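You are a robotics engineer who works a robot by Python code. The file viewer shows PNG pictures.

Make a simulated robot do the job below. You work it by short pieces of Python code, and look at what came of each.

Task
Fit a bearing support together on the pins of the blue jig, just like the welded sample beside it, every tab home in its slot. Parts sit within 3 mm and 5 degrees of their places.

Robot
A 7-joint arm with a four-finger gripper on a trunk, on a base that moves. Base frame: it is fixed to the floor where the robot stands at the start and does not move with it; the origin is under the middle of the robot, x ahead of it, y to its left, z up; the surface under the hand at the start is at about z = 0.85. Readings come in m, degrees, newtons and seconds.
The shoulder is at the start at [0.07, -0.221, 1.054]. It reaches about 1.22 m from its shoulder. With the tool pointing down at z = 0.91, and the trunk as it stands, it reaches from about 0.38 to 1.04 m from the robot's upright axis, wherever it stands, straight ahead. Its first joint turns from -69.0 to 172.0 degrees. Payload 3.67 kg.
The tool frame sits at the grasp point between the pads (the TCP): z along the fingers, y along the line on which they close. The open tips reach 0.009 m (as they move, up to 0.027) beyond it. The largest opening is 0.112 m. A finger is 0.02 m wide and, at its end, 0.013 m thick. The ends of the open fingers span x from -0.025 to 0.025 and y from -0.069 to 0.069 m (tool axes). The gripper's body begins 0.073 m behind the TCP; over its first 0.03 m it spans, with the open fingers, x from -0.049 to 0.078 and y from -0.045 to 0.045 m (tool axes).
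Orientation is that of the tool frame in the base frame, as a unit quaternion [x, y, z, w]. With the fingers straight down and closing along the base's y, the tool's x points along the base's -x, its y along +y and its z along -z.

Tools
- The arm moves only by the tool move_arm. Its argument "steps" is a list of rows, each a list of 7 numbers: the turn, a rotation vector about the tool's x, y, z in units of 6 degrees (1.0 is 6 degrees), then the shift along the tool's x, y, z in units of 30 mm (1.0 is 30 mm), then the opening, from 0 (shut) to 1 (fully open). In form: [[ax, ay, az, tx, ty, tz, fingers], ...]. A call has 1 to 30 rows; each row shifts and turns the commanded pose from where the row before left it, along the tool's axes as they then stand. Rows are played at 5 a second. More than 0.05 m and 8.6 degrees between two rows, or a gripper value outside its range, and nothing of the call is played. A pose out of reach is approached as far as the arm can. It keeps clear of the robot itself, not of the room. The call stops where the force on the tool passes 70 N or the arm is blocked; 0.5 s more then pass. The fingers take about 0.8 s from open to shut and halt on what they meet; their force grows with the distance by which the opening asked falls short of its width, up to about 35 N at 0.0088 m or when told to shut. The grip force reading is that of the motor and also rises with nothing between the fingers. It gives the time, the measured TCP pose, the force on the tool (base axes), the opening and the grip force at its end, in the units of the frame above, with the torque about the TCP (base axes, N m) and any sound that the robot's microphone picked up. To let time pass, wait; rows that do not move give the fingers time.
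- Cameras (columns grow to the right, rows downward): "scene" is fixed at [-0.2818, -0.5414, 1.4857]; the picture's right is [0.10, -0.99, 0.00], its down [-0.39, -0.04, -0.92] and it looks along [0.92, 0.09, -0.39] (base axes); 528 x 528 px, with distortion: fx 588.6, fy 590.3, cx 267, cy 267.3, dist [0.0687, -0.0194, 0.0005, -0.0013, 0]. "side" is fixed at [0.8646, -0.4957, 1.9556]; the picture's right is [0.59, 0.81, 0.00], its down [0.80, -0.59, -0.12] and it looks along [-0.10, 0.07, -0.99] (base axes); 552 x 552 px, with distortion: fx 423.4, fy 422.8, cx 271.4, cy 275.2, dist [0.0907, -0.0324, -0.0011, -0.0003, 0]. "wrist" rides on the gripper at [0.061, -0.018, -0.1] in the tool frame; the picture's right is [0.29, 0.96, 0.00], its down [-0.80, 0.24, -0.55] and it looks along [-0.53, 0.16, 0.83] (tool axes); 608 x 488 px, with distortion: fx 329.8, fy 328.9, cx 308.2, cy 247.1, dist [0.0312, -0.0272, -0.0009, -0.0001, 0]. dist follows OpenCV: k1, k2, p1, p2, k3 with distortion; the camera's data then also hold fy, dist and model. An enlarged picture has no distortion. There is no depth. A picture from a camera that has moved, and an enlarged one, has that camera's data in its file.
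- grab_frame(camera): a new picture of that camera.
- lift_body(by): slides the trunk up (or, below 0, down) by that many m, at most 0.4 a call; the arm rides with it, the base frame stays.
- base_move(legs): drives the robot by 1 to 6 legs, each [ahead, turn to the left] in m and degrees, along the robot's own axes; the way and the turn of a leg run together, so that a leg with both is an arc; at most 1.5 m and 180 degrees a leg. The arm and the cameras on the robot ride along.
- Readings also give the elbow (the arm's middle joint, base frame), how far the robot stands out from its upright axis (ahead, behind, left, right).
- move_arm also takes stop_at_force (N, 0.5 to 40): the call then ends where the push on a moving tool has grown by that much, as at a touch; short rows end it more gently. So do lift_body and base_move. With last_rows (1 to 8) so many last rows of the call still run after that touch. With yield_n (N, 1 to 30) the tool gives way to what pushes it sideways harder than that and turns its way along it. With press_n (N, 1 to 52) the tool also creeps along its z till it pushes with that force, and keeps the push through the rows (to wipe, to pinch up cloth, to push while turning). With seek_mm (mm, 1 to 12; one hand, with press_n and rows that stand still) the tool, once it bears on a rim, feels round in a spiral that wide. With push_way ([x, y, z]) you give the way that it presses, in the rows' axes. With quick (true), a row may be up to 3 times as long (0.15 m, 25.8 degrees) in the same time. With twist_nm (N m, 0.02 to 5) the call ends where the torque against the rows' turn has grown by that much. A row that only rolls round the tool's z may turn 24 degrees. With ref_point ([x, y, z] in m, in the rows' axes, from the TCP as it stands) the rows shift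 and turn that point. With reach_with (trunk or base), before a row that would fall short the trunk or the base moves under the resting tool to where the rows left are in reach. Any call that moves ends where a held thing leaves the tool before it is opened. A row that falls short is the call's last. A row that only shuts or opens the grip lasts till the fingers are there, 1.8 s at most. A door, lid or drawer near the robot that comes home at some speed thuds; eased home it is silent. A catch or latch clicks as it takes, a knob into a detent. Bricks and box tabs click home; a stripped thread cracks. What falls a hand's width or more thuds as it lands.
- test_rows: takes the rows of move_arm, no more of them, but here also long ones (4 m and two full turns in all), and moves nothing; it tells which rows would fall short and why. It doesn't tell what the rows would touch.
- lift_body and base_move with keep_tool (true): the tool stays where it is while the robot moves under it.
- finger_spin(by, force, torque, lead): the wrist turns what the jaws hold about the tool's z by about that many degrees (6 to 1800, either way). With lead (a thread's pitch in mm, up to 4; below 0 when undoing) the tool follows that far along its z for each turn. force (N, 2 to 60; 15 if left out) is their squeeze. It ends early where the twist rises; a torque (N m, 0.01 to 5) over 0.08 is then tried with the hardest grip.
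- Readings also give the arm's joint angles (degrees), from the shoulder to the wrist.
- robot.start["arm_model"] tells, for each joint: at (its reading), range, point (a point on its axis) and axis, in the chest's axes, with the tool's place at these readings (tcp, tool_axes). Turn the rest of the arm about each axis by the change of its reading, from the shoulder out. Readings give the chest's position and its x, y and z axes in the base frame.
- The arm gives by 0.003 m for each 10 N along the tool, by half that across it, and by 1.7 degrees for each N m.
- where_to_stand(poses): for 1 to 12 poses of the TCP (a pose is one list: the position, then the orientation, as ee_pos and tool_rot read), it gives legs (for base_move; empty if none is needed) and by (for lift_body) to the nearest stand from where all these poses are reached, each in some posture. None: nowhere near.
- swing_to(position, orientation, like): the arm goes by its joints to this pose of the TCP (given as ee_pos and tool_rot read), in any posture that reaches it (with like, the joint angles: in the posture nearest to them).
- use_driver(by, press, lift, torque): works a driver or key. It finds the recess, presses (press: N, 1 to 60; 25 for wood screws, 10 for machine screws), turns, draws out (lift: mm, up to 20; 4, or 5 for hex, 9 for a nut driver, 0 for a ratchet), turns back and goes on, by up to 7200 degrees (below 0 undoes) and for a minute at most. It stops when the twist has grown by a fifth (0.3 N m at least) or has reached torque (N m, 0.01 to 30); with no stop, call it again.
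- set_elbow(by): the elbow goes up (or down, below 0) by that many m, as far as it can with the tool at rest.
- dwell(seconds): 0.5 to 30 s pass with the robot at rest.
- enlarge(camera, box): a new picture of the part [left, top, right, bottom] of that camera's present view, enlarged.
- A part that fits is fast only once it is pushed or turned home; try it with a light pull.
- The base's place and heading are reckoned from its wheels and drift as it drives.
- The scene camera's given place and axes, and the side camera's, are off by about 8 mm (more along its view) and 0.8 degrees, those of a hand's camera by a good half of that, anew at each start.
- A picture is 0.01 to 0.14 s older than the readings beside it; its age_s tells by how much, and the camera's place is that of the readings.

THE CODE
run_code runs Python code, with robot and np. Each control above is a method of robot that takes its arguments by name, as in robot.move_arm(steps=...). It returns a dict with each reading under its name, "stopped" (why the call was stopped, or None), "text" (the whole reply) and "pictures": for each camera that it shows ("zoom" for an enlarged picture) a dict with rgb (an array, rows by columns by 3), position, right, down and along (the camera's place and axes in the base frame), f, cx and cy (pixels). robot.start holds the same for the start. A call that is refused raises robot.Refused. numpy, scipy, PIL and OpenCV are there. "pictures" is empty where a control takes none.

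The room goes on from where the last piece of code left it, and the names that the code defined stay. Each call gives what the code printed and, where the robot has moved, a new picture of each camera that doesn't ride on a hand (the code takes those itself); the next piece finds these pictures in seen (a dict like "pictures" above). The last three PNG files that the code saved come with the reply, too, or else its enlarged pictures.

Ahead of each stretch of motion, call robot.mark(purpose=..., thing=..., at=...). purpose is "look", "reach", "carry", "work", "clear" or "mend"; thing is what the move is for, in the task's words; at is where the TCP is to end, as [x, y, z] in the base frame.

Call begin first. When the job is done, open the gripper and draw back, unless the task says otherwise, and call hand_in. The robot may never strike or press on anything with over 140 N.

Request:
begin()

```text
The code runs in /workdir/runs/start0.
time: 0.0
ee_pos: [0.6337, -0.1547, 1.1989]
tool_rot: [0.0, 1.0, -0.001, -0.001]
contact_force: [-0.2, -0.3, -0.3]
wrist_torque: [-0.03, -0.02, 0.0]
finger_gap: 0.1119
grasp_force: 0.0
joint angles: [169.6, 10.9, 17.4, 103.8, -14.3, -69.9, 20.6]
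elbow: [0.1997, -0.3094, 1.5521]
trunk travel left (down, up): [-0.502, 0.338]
robot x, y, heading: [-0.0027, -0.0006, 0.1]
stands out: [0.693, 0.28, 0.3, 0.387]
chest position: [0.0008, 0.0003, 1.0536]
chest axes: [[1.0, 0.0, -0.0001], [0.0, 1.0, 0.0003], [0.0001, -0.0003, 1.0]]
at 0 s; pictures: scene, side
```

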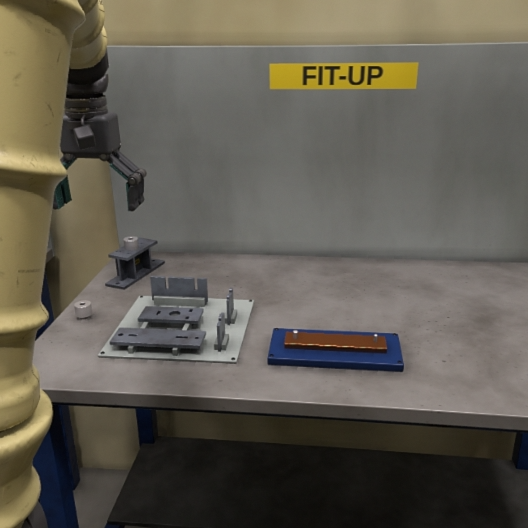

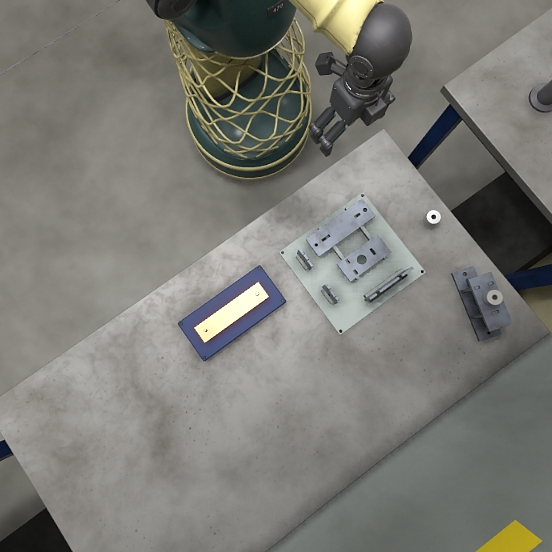

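```python
from PIL import Image
import cv2
print(robot.start.keys())
print(robot.start['arm_model'])
for k,v in robot.start['pictures'].items():
    print(k,{a:b for a,b in v.items() if a!='rgb'})
def save(p,name):
    Image.fromarray(p['rgb']).save(name)
Z={}
def zoom(cam,box,name):
    r=robot.enlarge(camera=cam,box=box)
    p=r['pictures']['zoom']; Z[name]=p; save(p,name+'.png'); 
    return p
p=zoom('scene',[85,255,265,375],'sc_tray')
print({a:b for a,b in p.items() if a!='rgb'},p['rgb'].shape)
zoom('scene',[92,220,180,308],'sc_sample')
zoom('scene',[255,290,415,400],'sc_jig')
```

```text
dict_keys(['stopped', 'text', 'time', 'ee_pos', 'tool_rot', 'contact_force', 'wrist_torque', 'finger_gap', 'grasp_force', 'joint angles', 'elbow', 'trunk travel left (down, up)', 'robot x, y, heading', 'stands out', 'chest position', 'chest axes', 'pictures', 'arm_model'])
{'at': [169.6, 10.95, 17.36, 103.8, -14.32, -69.9, 20.56], 'range': [[-66.0, 170.0], [-23.0, 147.0], [-147.0, 147.0], [2.0, 144.0], [-164.0, 164.0], [-115.0, 115.0], [-172.0, 172.0]], 'point': [[0.0699, -0.1359, 0.0001], [0.0699, -0.2212, 0.0002], [0.0975, -0.2507, 0.1508], [0.1967, -0.3091, 0.4981], [0.3463, -0.2626, 0.4786], [0.6333, -0.155, 0.3664], [0.6333, -0.155, 0.3114]], 'axis': [[0.0, -1.0, 0.0003], [0.9836, -0.0001, -0.1805], [0.1772, -0.1896, 0.9657], [-0.2608, 0.9371, 0.2319], [0.8793, 0.3297, -0.3436], [0.3512, -0.9363, 0.0004], [0.0002, -0.0003, -1.0]], 'slides': [False, False, False, False, False, False, False], 'tcp': [0.6334, -0.1551, 0.1449], 'tool_axes': [[-1.0, 0.0, -0.0002], [0.0, 1.0, -0.0003], [0.0002, -0.0003, -1.0]]}
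scene {'position': array([-0.2818, -0.5414,  1.4857]), 'right': array([ 0.0997, -0.995 ,  0.    ]), 'down': array([-0.3902, -0.0391, -0.9199]), 'along': array([ 0.9153,  0.0917, -0.3922]), 'f': 588.6, 'cx': 267.0, 'cy': 267.3, 'fy': 590.3, 'dist': array([ 0.0687, -0.0194,  0.0005, -0.0013,  0.    ]), 'model': 'radial', 'age_s': 0.032}
wrist {'position': array([ 0.573 , -0.1744,  1.299 ]), 'right': array([-2.892e-01,  9.573e-01,  6.000e-04]), 'down': array([0.7961, 0.2402, 0.5554]), 'along': array([ 0.5315,  0.161 , -0.8316]), 'f': 329.8, 'cx': 308.2, 'cy': 247.1, 'fy': 328.9, 'dist': array([ 0.0312, -0.0272, -0.0009, -0.0001,  0.    ]), 'model': 'radial', 'age_s': 0.041}
side {'position': array([ 0.8646, -0.4957,  1.9556]), 'right': array([0.5915, 0.8063, 0.    ]), 'down': array([ 0.8001, -0.5869, -0.1244]), 'along': array([-0.1003,  0.0736, -0.9922]), 'f': 423.4, 'cx': 271.4, 'cy': 275.2, 'fy': 422.8, 'dist': array([ 0.0907, -0.0324, -0.0011, -0.0003,  0.    ]), 'model': 'radial', 'age_s': 0.032}
{'position': array([-0.2818, -0.5414,  1.4857]), 'right': array([ 0.0997, -0.995 ,  0.    ]), 'down': array([-0.3902, -0.0391, -0.9199]), 'along': array([ 0.9153,  0.0917, -0.3922]), 'f': 1738.9, 'cx': 533.6, 'cy': 123.8, 'age_s': 0.032} (528, 528, 3)
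at 0 s; pictures: sc_tray.png, sc_sample.png, sc_jig.png
```

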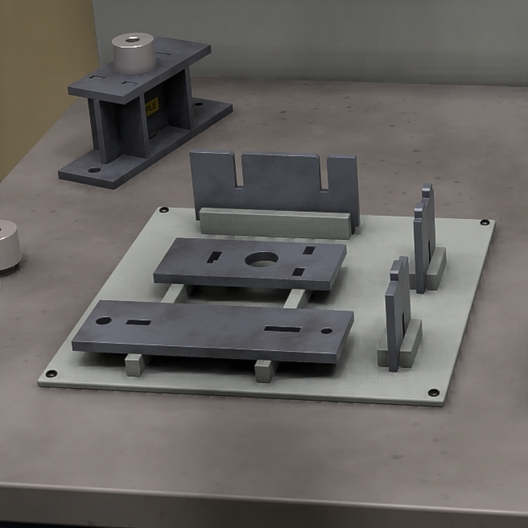

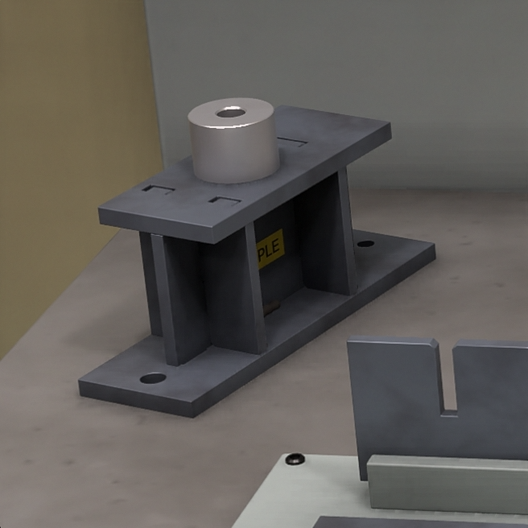

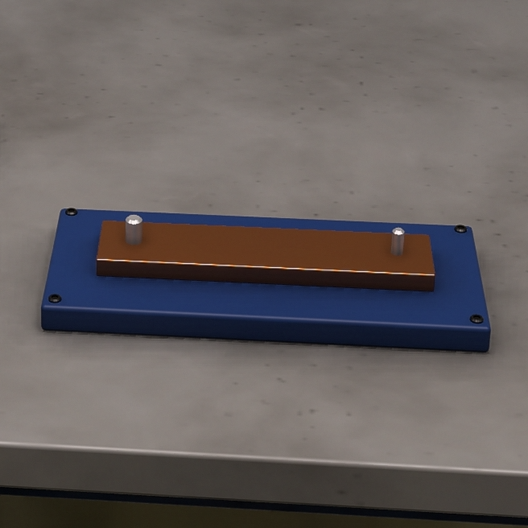

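```python
zoom('side',[275,185,430,340],'sd_tray')
zoom('side',[435,255,527,347],'sd_sample')
zoom('side',[172,252,292,372],'sd_jig')
```

```text
at 0 s; pictures: sd_tray.png, sd_sample.png, sd_jig.png
```

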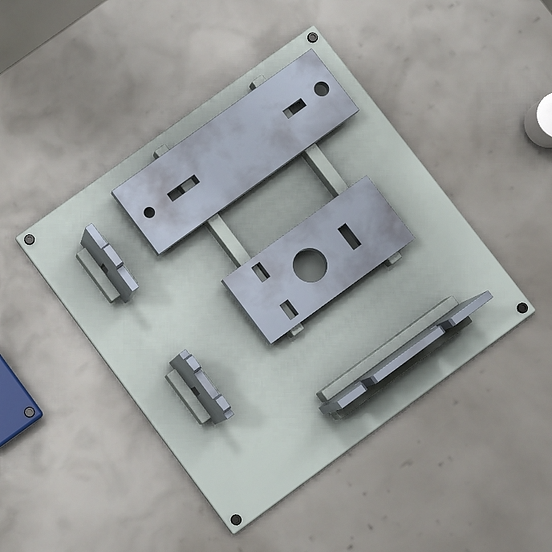

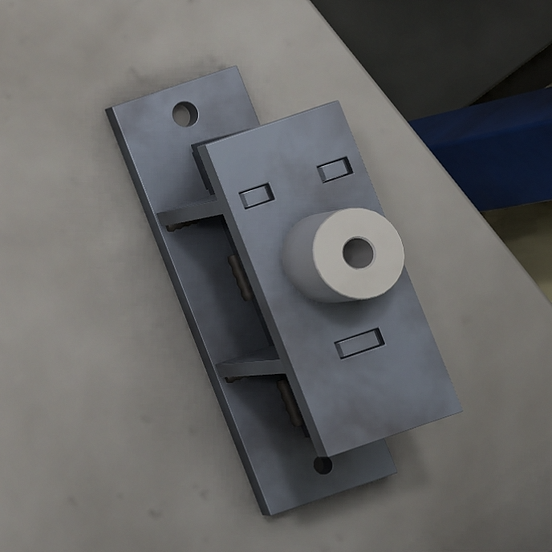

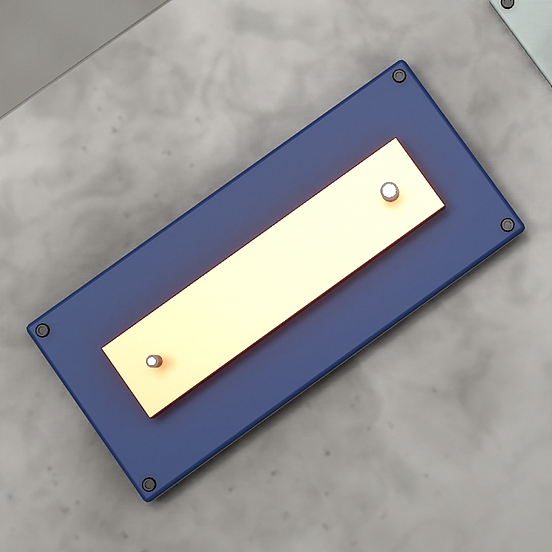

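```python
r=robot.grab_frame(camera='wrist'); p=r['pictures']['wrist']; Z['w0']=p; save(p,'w0.png')
print({a:b for a,b in p.items() if a!='rgb'})
```

```text
{'position': array([ 0.573 , -0.1744,  1.299 ]), 'right': array([-2.892e-01,  9.573e-01,  6.000e-04]), 'down': array([0.7961, 0.2402, 0.5554]), 'along': array([ 0.5315,  0.161 , -0.8316]), 'f': 329.8, 'cx': 308.2, 'cy': 247.1, 'fy': 328.9, 'dist': array([ 0.0312, -0.0272, -0.0009, -0.0001,  0.    ]), 'model': 'radial', 'age_s': 0.041}
at 0 s; pictures: w0.png
```

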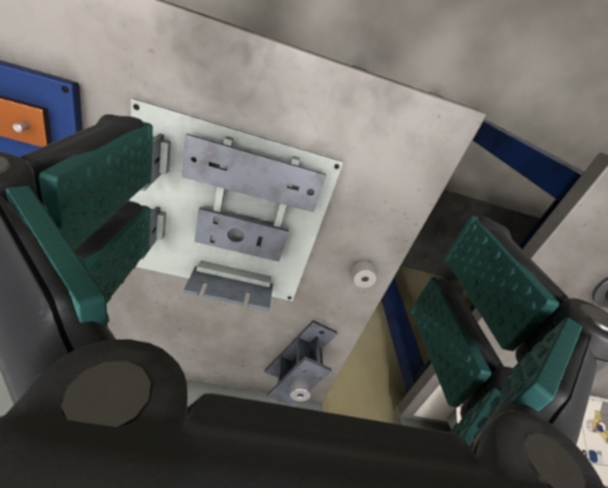

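```python
zoom('wrist',[175,110,335,238],'w_base')
zoom('wrist',[170,195,310,315],'w_top')
zoom('wrist',[245,310,365,410],'w_sample')
print({a:b for a,b in Z['w_base'].items() if a!='rgb'},Z['w_base']['rgb'].shape)
```

```text
{'position': array([ 0.573 , -0.1744,  1.299 ]), 'right': array([-2.892e-01,  9.573e-01,  6.000e-04]), 'down': array([0.7961, 0.2402, 0.5554]), 'along': array([ 0.5315,  0.161 , -0.8316]), 'f': 1256.0, 'cx': 505.3, 'cy': 520.5, 'age_s': 0.041} (486, 608, 3)
at 0 s; pictures: w_base.png, w_top.png, w_sample.png
```

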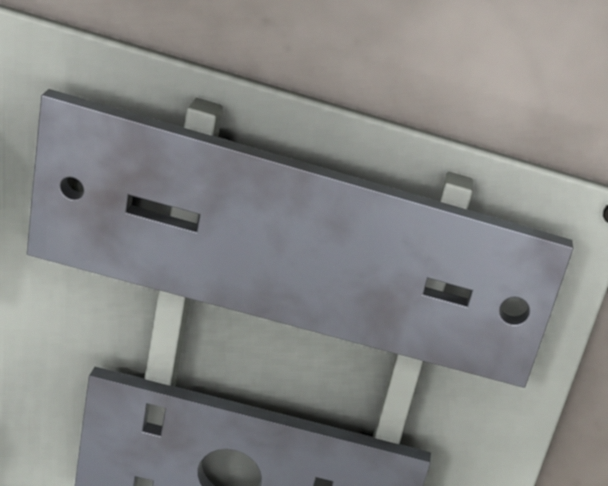

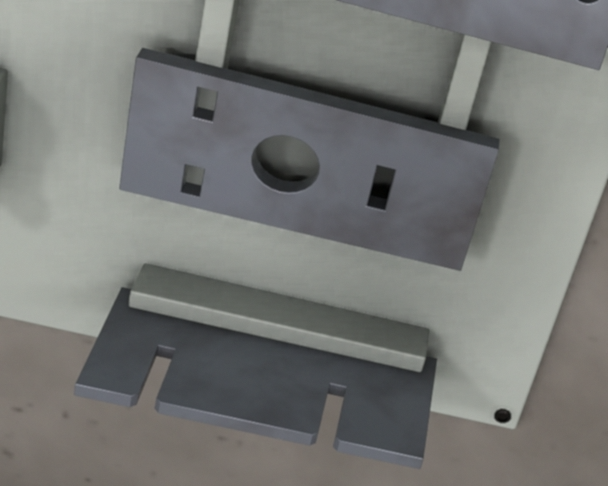

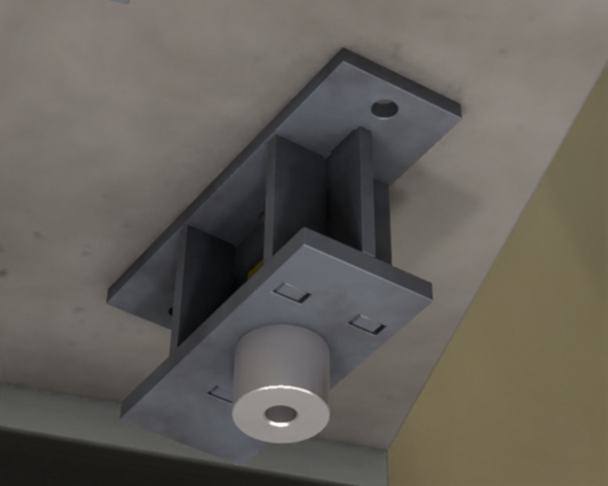

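```python
zoom('scene',[182,275,270,363],'sc_ribs')
zoom('scene',[135,260,223,348],'sc_web')
zoom('scene',[40,265,128,353],'sc_boss')
```

```text
at 0 s; pictures: sc_ribs.png, sc_web.png, sc_boss.png
```

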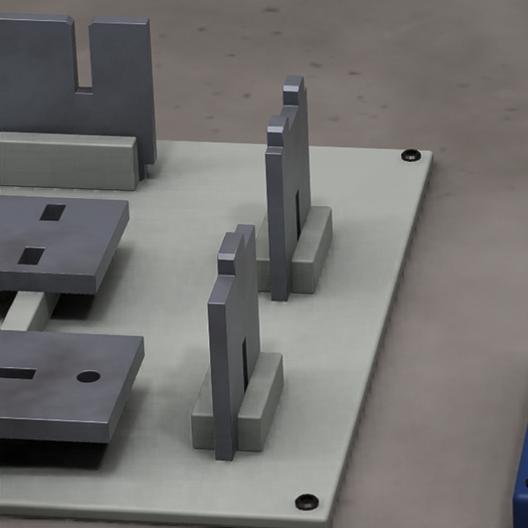

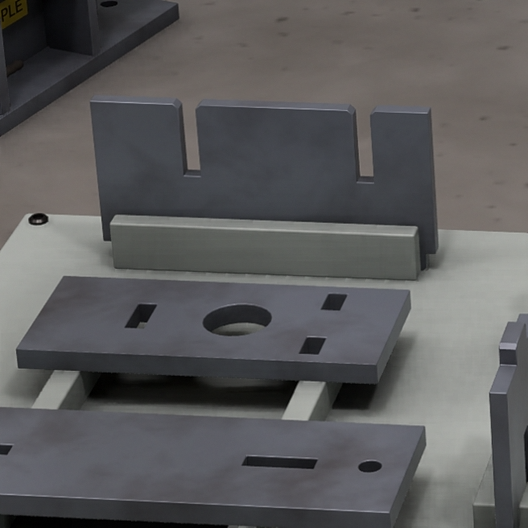

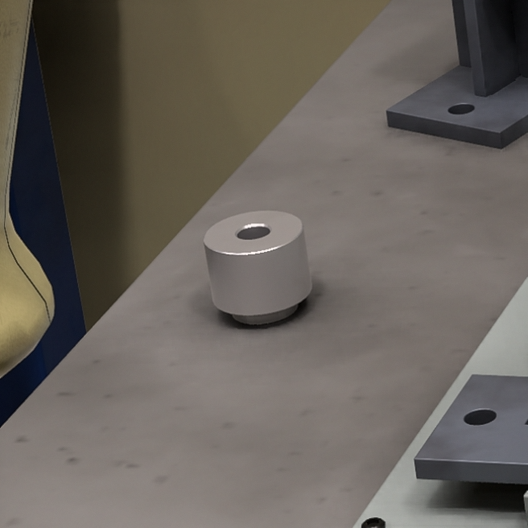

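```python
zoom('side',[272,230,364,322],'sd_ribs')
zoom('side',[328,228,420,320],'sd_web')
zoom('side',[296,182,388,274],'sd_base')
```

```text
at 0 s; pictures: sd_ribs.png, sd_web.png, sd_base.png
```

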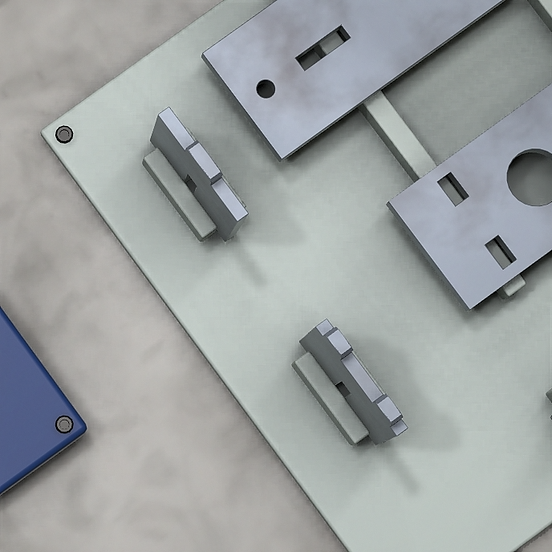

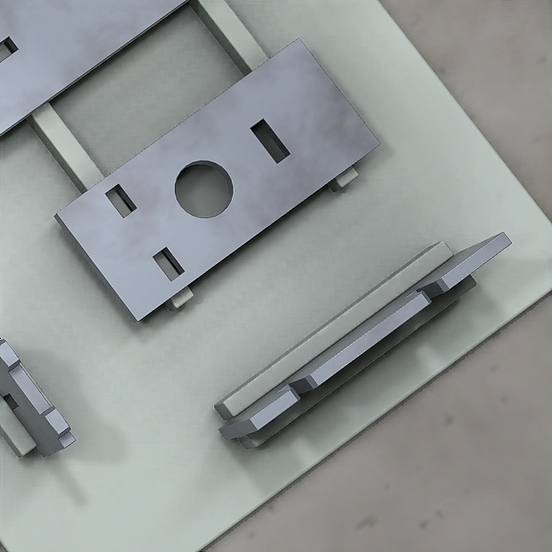

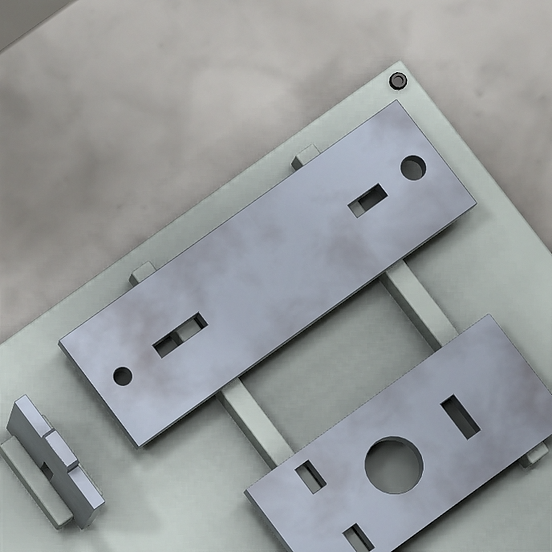

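```python
from scipy.spatial.transform import Rotation as Rot
from scipy.optimize import least_squares
np.set_printoptions(precision=4,suppress=True,linewidth=160)
zoom('wrist',[0,60,110,170],'w_jig')
zoom('wrist',[105,85,225,245],'w_ribs')
zoom('wrist',[280,140,400,310],'w_boss')
for k in ['w_jig','w_ribs','w_boss']: print(Z[k]['rgb'].shape,Z[k]['f'],Z[k]['cx'],Z[k]['cy'])
```

```text
(486, 608, 3) 1446.8 1376.1 821.7
(486, 608, 3) 1007.3 737.8 492.4
(486, 608, 3) 943.7 213.2 306.1
at 0 s; pictures: w_jig.png, w_ribs.png, w_boss.png
```

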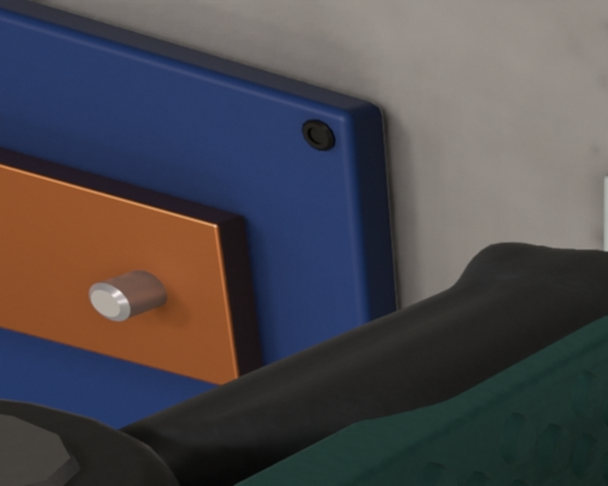

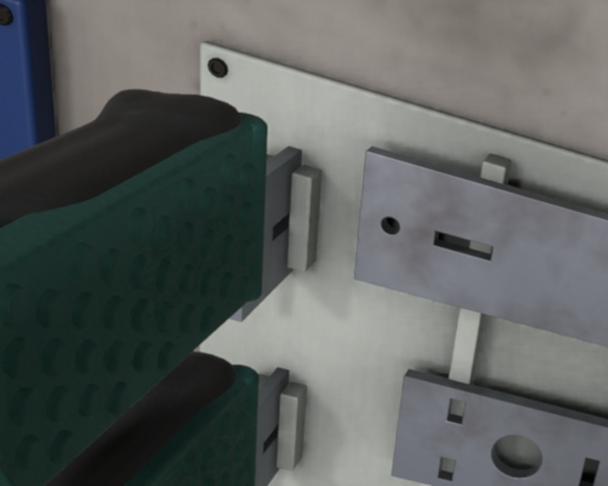

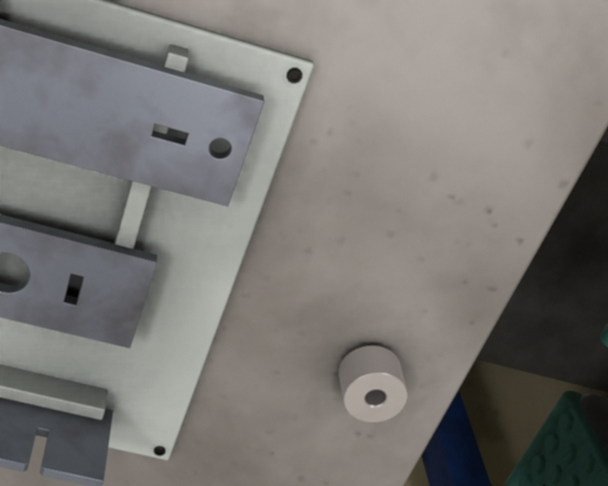

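```python
obs={
'sd_base':{'bA':(61,339),'bB':(397,99),'bC':(477,203),'bD':(141,446),'bs':(122.5,376),'bl':(413.5,167.5),'t_pm':(398,80.5)},
'sc_tray':{'bB':(71,341),'bA':(337,354),'bD':(354,311),'bC':(101,300),'bl':(103,320),'bs':(327,330),'t_pm':(51,373),'t_mm':(433,392),'t_mp':(485,222),'t_pp':(163,210)},
'w_base':{'bA':(42,96),'bB':(572,247),'bC':(526,387),'bD':(27,255),'bs':(72,187),'bl':(514,310)},
'sd_tray':{'t_pm':(312,37),'t_mm':(29,239.5),'t_mp':(236,520),'t_pp':(522,308)},
'sd_web':{'tA':(57,214),'tB':(301,38),'tC':(381,144),'tD':(139,321),'th':(204,189),'w_p_top':(508,238),'w_m_top':(253,427)},
'sc_web':{'tB':(17,349),'tA':(377,366),'tD':(410,290),'tC':(63,276),'th':(237,320),'t_pp':(38,218),'w_p_top':(91,99),'w_m_top':(431,111),'bs':(370,466),'bD':(426,426),'bA':(392,515)},
'w_top':{'tA':(137,57),'tB':(497,149),'tC':(462,270),'tD':(120,188),'th':(285,163),'t_pp':(502,415),'w_p_top':(422,461),'w_m_top':(76,390)},
'w_boss':{'t_pm':(294,75),'t_pp':(159,451),'boss':(375,397)},
'sc_boss':{'boss':(253,232),'bl':(480,416.5),'s_hl':(461,108.5),'bB':(415,458),'bC':(472,375)},
'w_ribs':{'t_mm':(218,67.5)},
'w_jig':{'j_pm':(317,134),'pinL':(106,302),'c_pm':(218,225)},
'sc_jig':{'j_pm':(54,298),'j_pp':(71,211),'j_mp':(460,228.5),'j_mm':(476,318.5),'pinL':(133.5,218),'pinS':(398,230),'c_pm':(97,260),'c_mm':(434,275),'c_mp':(431,235),'c_pp':(102,221)},
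'sd_jig':{'j_pm':(399.5,76),'j_pp':(507,225),'j_mp':(148.5,484.5),'j_mm':(42,330),'pinL':(390,191),'pinS':(152,361),'c_pm':(395,138),'c_mm':(103,348),'c_mp':(151,417),'c_pp':(444,206)},
'sd_sample':{'s_hl':(185,114),'s_boss':(358,253),'s_t1':(205,144),'s_t2':(338,100),'s_t3':(463,411),'s_t4':(328,456),'s_b1':(111,107),'s_b2':(237,65),'s_b4':(271,515),'s_b3':(398,472)},
'sc_sample':{'s_hl':(153,378),'s_boss':(231,112),'s_t1':(213,227),'s_t2':(99,207),'s_t4':(391,122),'s_b1':(192,403),'s_b2':(79,380),'s_b4':(436,244),'t_pp':(295,459)},
'w_sample':{'s_hl':(384,108),'s_boss':(281,414),'s_t1':(303,243),'s_t2':(432,299),'s_t4':(121,419),'s_b1':(343,60),'s_b2':(461,117),'s_b4':(107,301)},
}
def camtype(n): return {'sd':'side','sc':'scene'}.get(n[:2],'wrist')
CAL={'scene':np.zeros(6),'side':np.zeros(6),'wrist':np.zeros(6)}
def campose(n,cal=None):
    cal=cal or CAL; p=Z[n]; c=cal[camtype(n)]
    R=np.array([p['right'],p['down'],p['along']]).T
    u,_,vt=np.linalg.svd(R); R=u@vt
    return np.array(p['position'])+R@c[:3], R@Rot.from_rotvec(c[3:]).as_matrix()
def proj(n,P,cal=None):
    t,R=campose(n,cal); p=Z[n]; q=(np.atleast_2d(P)-t)@R
    x=q[:,0]/q[:,2]; y=q[:,1]/q[:,2]
    if 'dist' in p:
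        k1,k2,p1,p2,k3=p['dist']; r2=x*x+y*y; k=1+k1*r2+k2*r2*r2+k3*r2**3
        x,y=x*k+2*p1*x*y+p2*(r2+2*x*x), y*k+p1*(r2+2*y*y)+2*p2*x*y
    return np.c_[p['f']*x+p['cx'],p.get('fy',p['f'])*y+p['cy']]
def ray(n,uv,cal=None):
    t,R=campose(n,cal); p=Z[n]
    K=np.array([[p['f'],0,p['cx']],[0,p.get('fy',p['f']),p['cy']],[0,0,1.]])
    xy=cv2.undistortPoints(np.array([[uv]],float),K,np.array(p.get('dist',np.zeros(5)),float))[0,0]
    d=R@np.array([xy[0],xy[1],1]); return t,d/np.linalg.norm(d)
def onz(n,uv,z):
    t,d=ray(n,uv); return t+d*(z-t[2])/d[2]
def tri(lst):
    A=np.zeros((3,3));b=np.zeros(3)
    for n,uv in lst:
        t,d=ray(n,uv); M=np.eye(3)-np.outer(d,d); A+=M;b+=M@t
    return np.linalg.solve(A,b)
names=sorted({k for o in obs.values() for k in o})
names=[k for k in names if len({camtype(n) for n,o in obs.items() if k in o})>=2]
P0=np.array([tri([(n,o[k]) for n,o in obs.items() if k in o]) for k in names])
def unpack(x): return {'scene':x[:6],'side':x[6:12],'wrist':x[12:18]},x[18:].reshape(-1,3)
def res(x):
    cal,P=unpack(x); r=[]
    for n,o in obs.items():
        ks=[k for k in o if k in names]
        r.append(((proj(n,P[[names.index(k) for k in ks]],cal)-np.array([o[k] for k in ks]))/0.8).ravel())
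    for c,s in (('scene',1),('side',1),('wrist',.55)):
        r.append(cal[c]/(s*np.array([.005,.005,.008,.008,.008,.008])))
    return np.concatenate(r)
s=least_squares(res,np.r_[np.zeros(18),P0.ravel()],x_scale=1e-3)
CAL,P=unpack(s.x); print(CAL, np.sqrt(np.mean(s.fun**2)),np.abs(s.fun).max())
PT=dict(zip(names,P))
for k in names: print(k,PT[k])
```

```text
{'scene': array([-0.0014,  0.0007,  0.009 , -0.0047, -0.0115,  0.0052]), 'side': array([-0.0022, -0.0005, -0.0119,  0.0002, -0.0032, -0.0056]), 'wrist': array([ 0.0002, -0.0008,  0.0011,  0.0011, -0.0035,  0.0017])} 0.6909093152024041 3.171334013875793
bA [ 0.7264 -0.29    0.8714]
bB [ 0.7261 -0.1043  0.872 ]
bC [ 0.7844 -0.104   0.8715]
bD [ 0.7845 -0.2898  0.8722]
bl [ 0.7551 -0.1171  0.8722]
boss [0.8751 0.0123 0.8767]
bs [ 0.7548 -0.277   0.8726]
c_mm [ 0.7455 -0.6583  0.8746]
c_mp [ 0.7923 -0.659   0.8749]
c_pm [ 0.7456 -0.4576  0.8736]
c_pp [ 0.7927 -0.4576  0.8741]
j_mm [ 0.716  -0.6814  0.8644]
j_mp [ 0.8213 -0.6816  0.8643]
j_pm [ 0.7164 -0.4347  0.8639]
j_pp [ 0.8216 -0.4349  0.864 ]
pinL [ 0.769  -0.4782  0.8907]
pinS [ 0.7688 -0.6379  0.8909]
s_b1 [ 1.0216 -0.0315  0.851 ]
s_b2 [1.0395 0.0242 0.8509]
s_b4 [ 1.1993 -0.0872  0.8504]
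s_boss [ 1.1109 -0.0292  0.9471]
s_hl [ 1.0427 -0.0075  0.8515]
s_t1 [ 1.0462 -0.0397  0.9208]
s_t2 [1.0641 0.016  0.9205]
s_t4 [ 1.1736 -0.0792  0.9205]
tA [ 0.827  -0.2634  0.8714]
tB [ 0.8273 -0.1303  0.8717]
tC [ 0.8852 -0.1299  0.8716]
tD [ 0.885  -0.2632  0.872 ]
t_mm [ 0.7165 -0.3576  0.8514]
t_mp [ 0.9738 -0.3582  0.8513]
t_pm [ 0.7168 -0.0908  0.8509]
t_pp [ 0.9735 -0.0909  0.851 ]
th [ 0.8556 -0.205   0.8722]
w_m_top [ 0.9473 -0.2608  0.9174]
w_p_top [ 0.9466 -0.1271  0.9172]
at 0 s; pictures: none, as the robot has not moved
```

```python
from PIL import ImageDraw
def rect(n,O,U,V,ur,vr,s=6,gain=1.0,grid=10):
    # picture of plane O+u*U+v*V (mm), v upward
    us=np.arange(ur[0],ur[1],1/s); vs=np.arange(vr[1],vr[0],-1/s)
    uu,vv=np.meshgrid(us,vs); Pp=np.array(O)+uu.reshape(-1,1)*np.array(U)/1e3+vv.reshape(-1,1)*np.array(V)/1e3
    uv=proj(n,Pp).astype(np.float32)
    im=cv2.remap(Z[n]['rgb'],uv[:,0].reshape(uu.shape),uv[:,1].reshape(uu.shape),cv2.INTER_CUBIC)
    im=np.clip(im.astype(float)*gain,0,255).astype(np.uint8)
    I=Image.fromarray(im); d=ImageDraw.Draw(I,'RGBA')
    if grid:
      for u in range(int(np.ceil(ur[0]/grid))*grid,int(ur[1]),grid):
        x=(u-ur[0])*s; d.line([(x,0),(x,I.size[1])],fill=(255,255,0,60)); d.text((x+1,0),str(u),fill=(255,0,0,255))
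      for v in range(int(np.ceil(vr[0]/grid))*grid,int(vr[1]),grid):
        y=(vr[1]-v)*s; d.line([(0,y),(I.size[0],y)],fill=(255,255,0,60)); d.text((0,y),str(v),fill=(255,0,0,255))
    return I
def stack(L,name,horiz=False):
    if horiz:
        W=sum(i.size[0] for i in L);H=max(i.size[1] for i in L)
    else:
        W=max(i.size[0] for i in L);H=sum(i.size[1] for i in L)
    I=Image.new('RGB',(W,H));o=0
    for i in L:
        I.paste(i,(o,0) if horiz else (0,o)); o+=i.size[0] if horiz else i.size[1]
    I.save(name)
X,Y,Zz=np.eye(3)
bc=(PT['bA']+PT['bB']+PT['bC']+PT['bD'])/4; tc=(PT['tA']+PT['tB']+PT['tC']+PT['tD'])/4
sU=PT['s_b1']-PT['s_b4']; sU[2]=0; sU/=np.linalg.norm(sU); sV=np.cross(Zz,sU); sc=(PT['s_b2']+PT['s_b4'])/2
print(bc,tc,sc,sU)
stack([rect('sd_base',bc,Y,-X,(-100,100),(-35,35),5),rect('sd_web',tc,Y,-X,(-100,100),(-35,35),5),rect('sc_web',[0.947,-0.194,0.85],Y,Zz,(-100,100),(-5,75),5)],'a.png')
stack([rect('sd_sample',sc,sU,sV,(-100,100),(-40,40),5,1.5),rect('sd_sample',[sc[0],sc[1],0.9206],sU,sV,(-100,100),(-40,40),5,1.5)],'b.png')
stack([rect('sc_sample',sc+sV*0.003,sU,Zz,(-100,100),(-15,100),4,2),rect('w_sample',sc+sV*0.003,sU,Zz,(-100,100),(-15,100),4,2)],'c.png')
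```

```text
[ 0.7553 -0.197   0.8718] [ 0.8561 -0.1967  0.8717] [ 1.1194 -0.0315  0.8507] [-0.9542  0.2993  0.    ]
at 0 s; pictures: a.png, b.png, c.png
```

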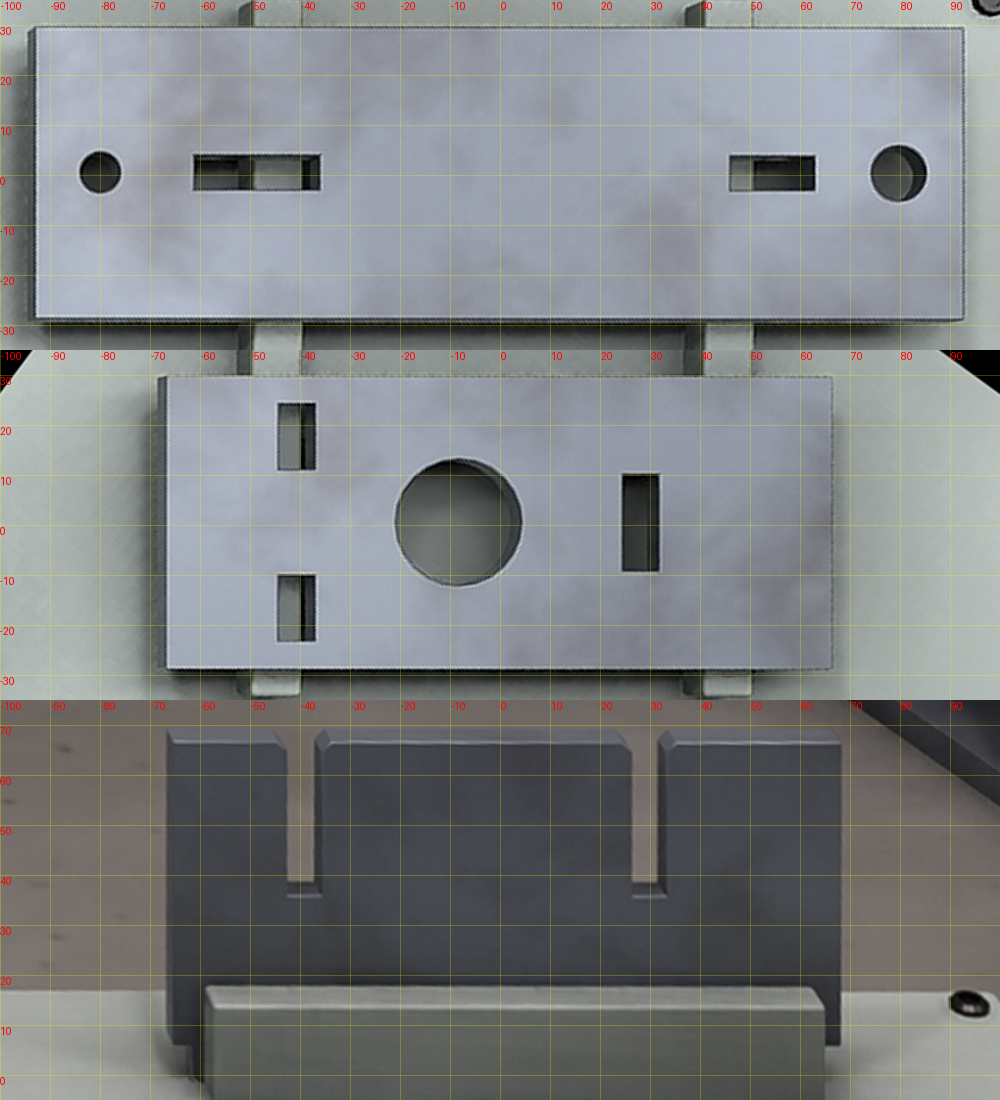

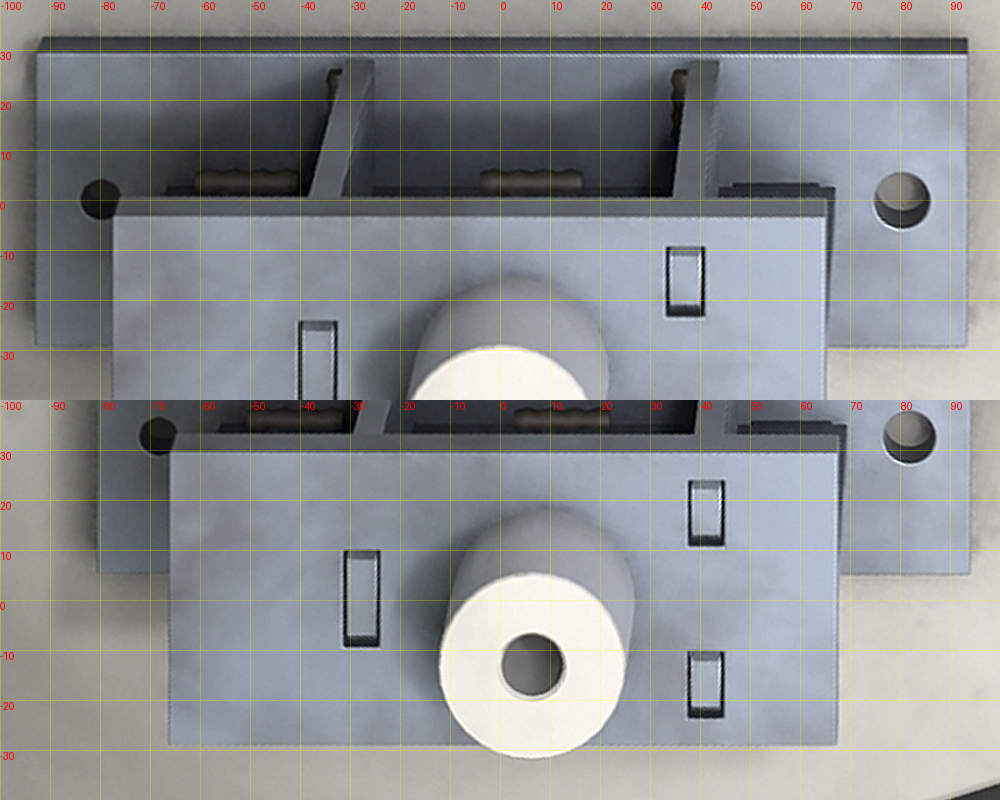

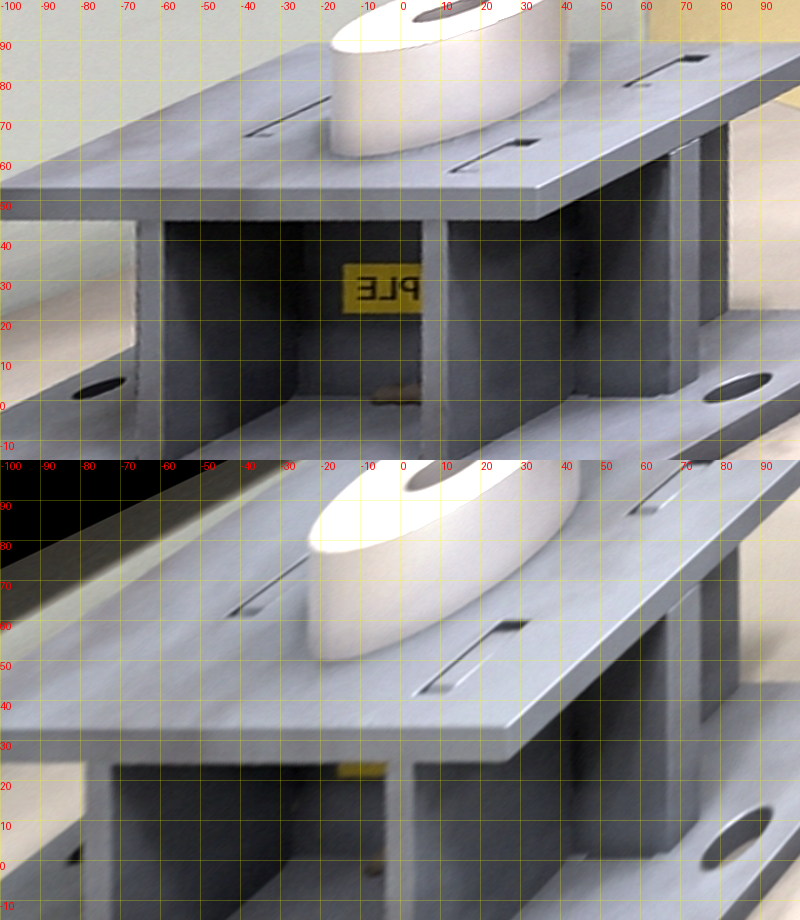

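```python
zoom('scene',[260,305,348,393],'sc_jigL'); zoom('scene',[325,305,413,393],'sc_jigS')
zoom('side',[200,255,292,347],'sd_jigL'); zoom('side',[172,275,264,367],'sd_jigS')
zoom('scene',[95,290,183,378],'sc_baseL'); zoom('scene',[150,290,238,378],'sc_baseS')
zoom('side',[388,171,480,263],'sd_boss')
zoom('scene',[45,115,160,230],'sc_grip0'); zoom('side',[295,72,387,164],'sd_grip0')
R0=robot.start
print(R0['ee_pos'],R0['tool_rot'])
```

```text
[0.6337, -0.1547, 1.1989] [0.0, 1.0, -0.001, -0.001]
at 0 s; pictures: sd_boss.png, sc_grip0.png, sd_grip0.png
```

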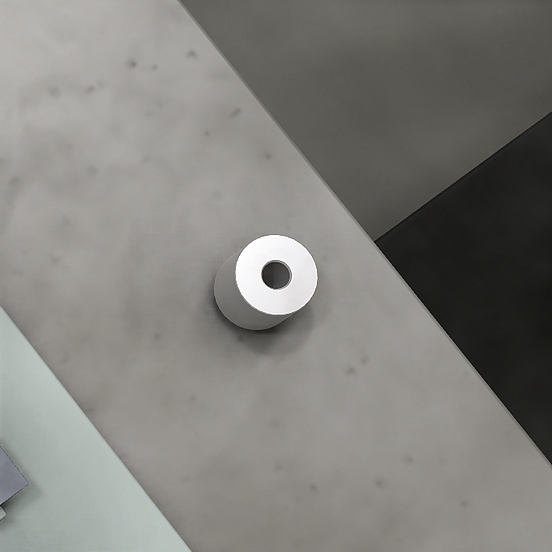

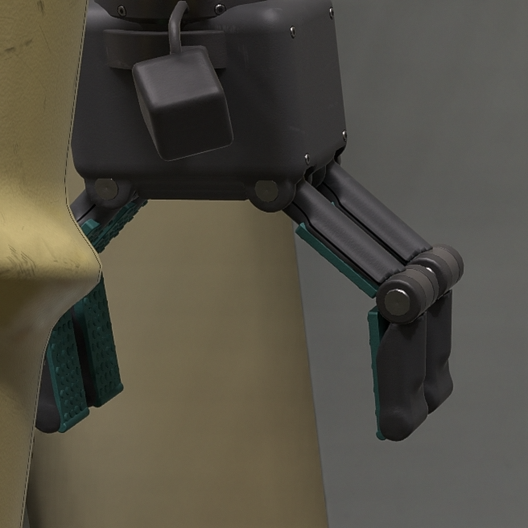

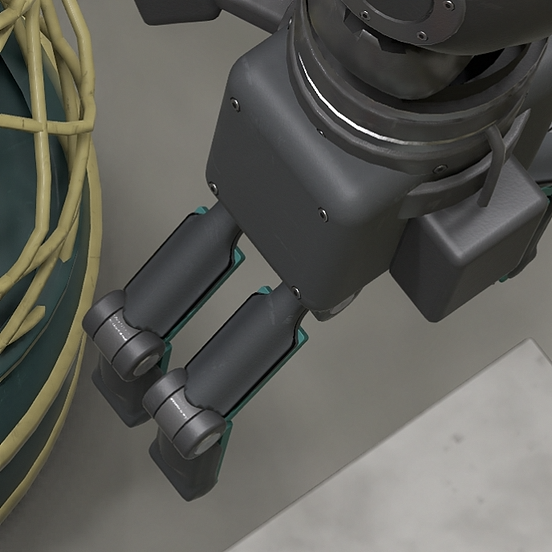

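```python
from scipy.spatial.transform import Slerp
RD=Rot.from_quat([0,1,0,0])
def ori(yaw): return Rot.from_euler('z',yaw,degrees=True)*RD
class S: pass
S.p=np.array(R0['ee_pos']); S.R=Rot.from_quat(R0['tool_rot']); S.g=1.0; S.last=R0
def err_of(R,yaw): return (R*ori(yaw).inv()).as_rotvec(degrees=True)
def yaw_of(R):
    m=(R*RD.inv()).as_matrix(); return np.degrees(np.arctan2(m[1,0],m[0,0]))
def rows_from(poses,p=None,R=None):
    p=S.p if p is None else p; R=S.R if R is None else R; rows=[]
    for q,Q,g in poses:
        rows.append([*map(float,(R.inv()*Q).as_rotvec(degrees=True)/6),*map(float,R.inv().apply(q-p)/0.03),float(g)]); p,R=q,Q
    return rows
def smooth(u): u=np.clip(u,0,1); return u*u*(3-2*u)
def trap(u,a=0.25):
    u=np.clip(u,0,1); v=1/(1-a)
    return np.where(u<a,v*u*u/(2*a),np.where(u>1-a,1-v*(1-u)**2/(2*a),v*(u-a/2)))
def path(wps,yaw=None,g=None,n=None,rad=0.04,tw=(0,1),gw=(0,0.8),tilt=None,vmax=0.036,yaw0=None):
    pts=[S.p]+[np.array(w,float) for w in wps]; dense=[pts[0]]
    for i in range(1,len(pts)-1):
        a,b,c=pts[i-1:i+2]; la=np.linalg.norm(a-b); lc=np.linalg.norm(c-b)
        A=b+(a-b)/la*min(rad,la*0.5); C=b+(c-b)/lc*min(rad,lc*0.5)
        for t in np.linspace(0,1,15): dense.append((1-t)**2*A+2*t*(1-t)*b+t*t*C)
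    dense.append(pts[-1]); dense=np.array(dense); sl=np.r_[0,np.cumsum(np.linalg.norm(np.diff(dense,axis=0),axis=1)+1e-12)]
    y0=yaw_of(S.R) if yaw0 is None else yaw0; t0=(S.R*ori(y0).inv()).as_rotvec()
    y1=y0 if yaw is None else yaw; t1=t0 if tilt is None else np.radians([tilt[0],tilt[1],0]); g1=S.g if g is None else g
    if n is None: n=int(np.ceil(max(sl[-1]/vmax/0.75,abs(y1-y0)/8.3/0.85/(tw[1]-tw[0]),3)))
    out=[]
    for k in range(1,n+1):
        u=k/n; s_=trap(u)*sl[-1]; q=np.array([np.interp(s_,sl,dense[:,j]) for j in range(3)])
        w=float(trap((u-tw[0])/(tw[1]-tw[0]),0.15))
        out.append((q,Rot.from_rotvec(t0+(t1-t0)*w)*ori(y0+(y1-y0)*w),S.g+(g1-S.g)*float(np.clip((u-gw[0])/(gw[1]-gw[0]),0,1))))
    return out
def show(r):
    R=Rot.from_quat(r['tool_rot']); y=yaw_of(R)
    print('t',r['time'],'pos',r['ee_pos'],'cmd',S.p,'yaw %.2f'%y,'tilt',err_of(R,y)[:2].round(2),'F',r['contact_force'],'T',r['wrist_torque'],'gap',r['finger_gap'],'grip',r['grasp_force'],'stopped',r['stopped'])
def play(poses,full=False,**kw):
    r=robot.move_arm(steps=rows_from(poses),**kw); S.last=r
    S.p,S.R,S.g=poses[-1]
    show(r)
    if full or r['stopped']: print(r['text'])
    return r
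POSE={n:(np.array(R0['ee_pos']),Rot.from_quat(R0['tool_rot'])) for n in Z}
def zoom(cam,box,name,sv=True):
    r=robot.enlarge(camera=cam,box=[int(round(b)) for b in box]); p=r['pictures']['zoom']; Z[name]=p
    POSE[name]=(np.array(S.last['ee_pos']),Rot.from_quat(S.last['tool_rot']))
    if sv: save(p,name+'.png')
    return p
def frame(cam,name,sv=True):
    r=robot.grab_frame(camera=cam); p=r['pictures'][cam]; Z[name]=p
    POSE[name]=(np.array(S.last['ee_pos']),Rot.from_quat(S.last['tool_rot']))
    if sv: save(p,name+'.png')
    return p
jc=(PT['pinL']+PT['pinS'])/2
test=[([.755,-.197,.96],-90),([.755,-.197,.88],-90),([.755,-.197,.98],-90),([.769,-.558,.98],-90),([.769,-.558,.89],-90),([.769,-.558,.99],-90),([.95,-.194,.99],-90),([.95,-.194,.91],-90),([.95,-.194,1.0],-90),([.86,-.37,1.0],0),([.769,-.558,1.0],90),([.769,-.558,.93],90),([.769,-.558,1.0],90),([.87,-.32,1.0],0),([.87,-.32,.91],0),([.875,.012,1.0],60),([.875,.012,.88],60)]
print(robot.test_rows(steps=rows_from([(np.array(p),ori(y),0.7) for p,y in test]))['text'])
```

```text
every row is in reach
at 0 s; pictures: scene, side
```

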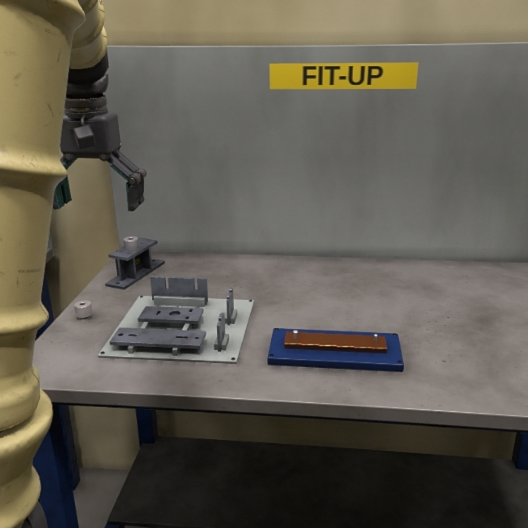

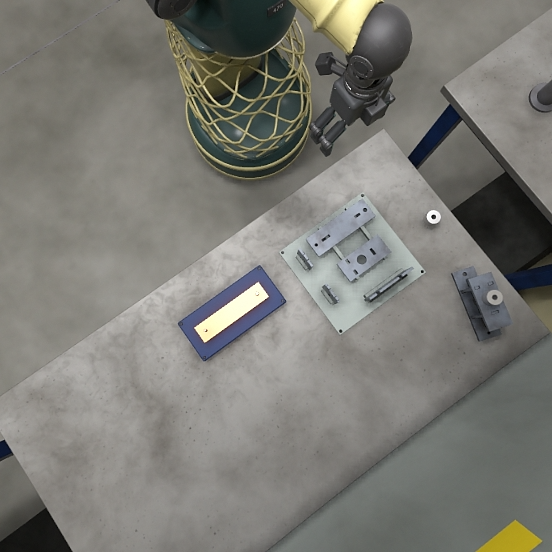

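```python
robot.mark(purpose='reach',thing='base plate',at=[0.755,-0.197,0.885])
r=play(path([[0.755,-0.197,1.02],[0.755,-0.197,0.955]],yaw=-90,g=0.72,tilt=(0,0),rad=0.06),full=True)
frame('wrist','w1')
print({a:b for a,b in Z['w1'].items() if a!='rgb'})
zoom('scene',[95,225,235,365],'sc_h1')
```

```text
t 3.1 pos [0.7564, -0.1979, 0.9551] cmd [ 0.755 -0.197  0.955] yaw -90.00 tilt [ 0.08 -0.08] F [0.4, -0.4, 0.8] T [0.02, -0.06, 0.02] gap 0.0801 grip 0.0 stopped None
time: 3.1
ee_pos: [0.7564, -0.1979, 0.9551]
tool_rot: [0.707, 0.707, 0.001, 0.0]
contact_force: [0.4, -0.4, 0.8]
wrist_torque: [0.02, -0.06, 0.02]
finger_gap: 0.0801
grasp_force: 0.0
joint angles: [147.7, -8.3, -4.9, 100.4, 13.0, -48.2, 81.6]
elbow: [0.38, -0.1484, 1.4679]
joints allow a turn about the tool's z of: [30.0, -310.0]
trunk travel left (down, up): [-0.502, 0.338]
robot x, y, heading: [-0.0027, -0.0006, 0.1]
stands out: [0.818, 0.28, 0.3, 0.3]
chest position: [0.0003, -0.001, 1.0527]
chest axes: [[1.0, 0.0, 0.0001], [0.0, 1.0, 0.0005], [-0.0001, -0.0005, 1.0]]
{'position': array([ 0.7377, -0.1374,  1.0558]), 'right': array([0.9581, 0.2863, 0.0032]), 'down': array([ 0.2368, -0.7985,  0.5534]), 'along': array([ 0.161 , -0.5295, -0.8329]), 'f': 329.8, 'cx': 308.2, 'cy': 247.1, 'fy': 328.9, 'dist': array([ 0.0312, -0.0272, -0.0009, -0.0001,  0.    ]), 'model': 'radial', 'age_s': 0.045}
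at 3 s; pictures: scene, side, w1.png, sc_h1.png
```

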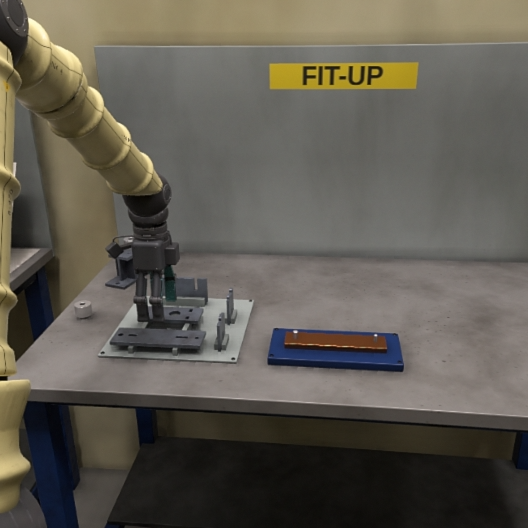

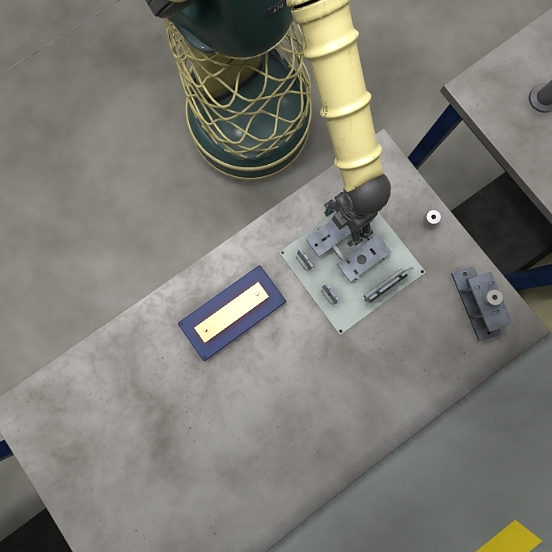

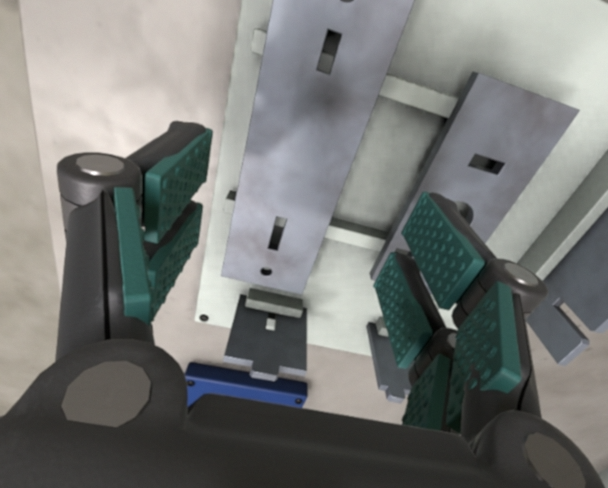

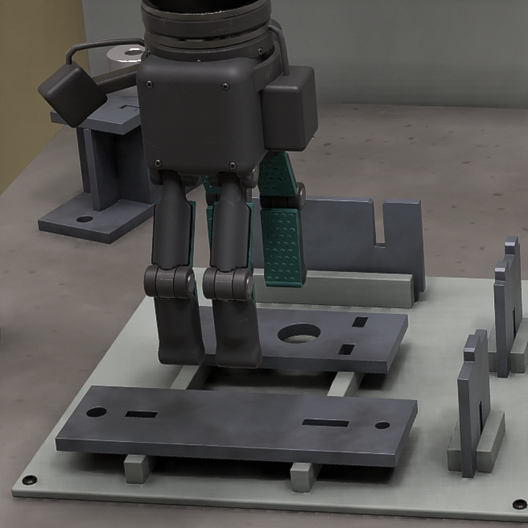

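```python
zoom('wrist',[235,0,435,160],'w1a',0); zoom('wrist',[185,180,365,324],'w1b',0); zoom('wrist',[175,285,335,413],'w1c'); zoom('wrist',[400,50,600,210],'w1d',0); zoom('wrist',[330,305,460,409],'w1e',0); zoom('wrist',[430,190,608,370],'w1f',0)
r1=tri([('sc_ribs',(228,249)),('sd_ribs',(205,160))]); print(r1)
for a,b in [((217,305),(164,110)),((246,226),(243,217)),((275,152),(322,323)),((226,261),(196,147)),((232,233),(215,173)),((277,126),(334,334)),((295,76),(398,418))]:
    P_=tri([('sc_ribs',a),('sd_ribs',b)]); print(P_,proj('sc_ribs',P_)-a)
stack([rect('w1c',[0.76,-0.3195,0.849],X,Zz,(-40,40),(-5,80),7,1.6),rect('sd_ribs',[0.76,-0.3255,0.849],X,Zz,(-40,40),(-5,80),7,1.3)],'a.png',True)
```

```text
[ 0.7688 -0.3246  0.9163]
[ 0.7409 -0.3253  0.9102] [[-0.9183 -0.1322]]
[ 0.7972 -0.3253  0.9102] [[-0.1242 -0.0175]]
[ 0.8526 -0.3258  0.9113] [[-0.9203 -0.1278]]
[ 0.7621 -0.3247  0.9154] [[-0.9302 -0.1342]]
[ 0.7759 -0.3249  0.9187] [[0.5274 0.0756]]
[ 0.8593 -0.3256  0.9185] [[-0.863  -0.1205]]
[ 0.9027 -0.325   0.918 ] [[-0.7597 -0.1047]]
at 3 s; pictures: w1c.png, a.png
```

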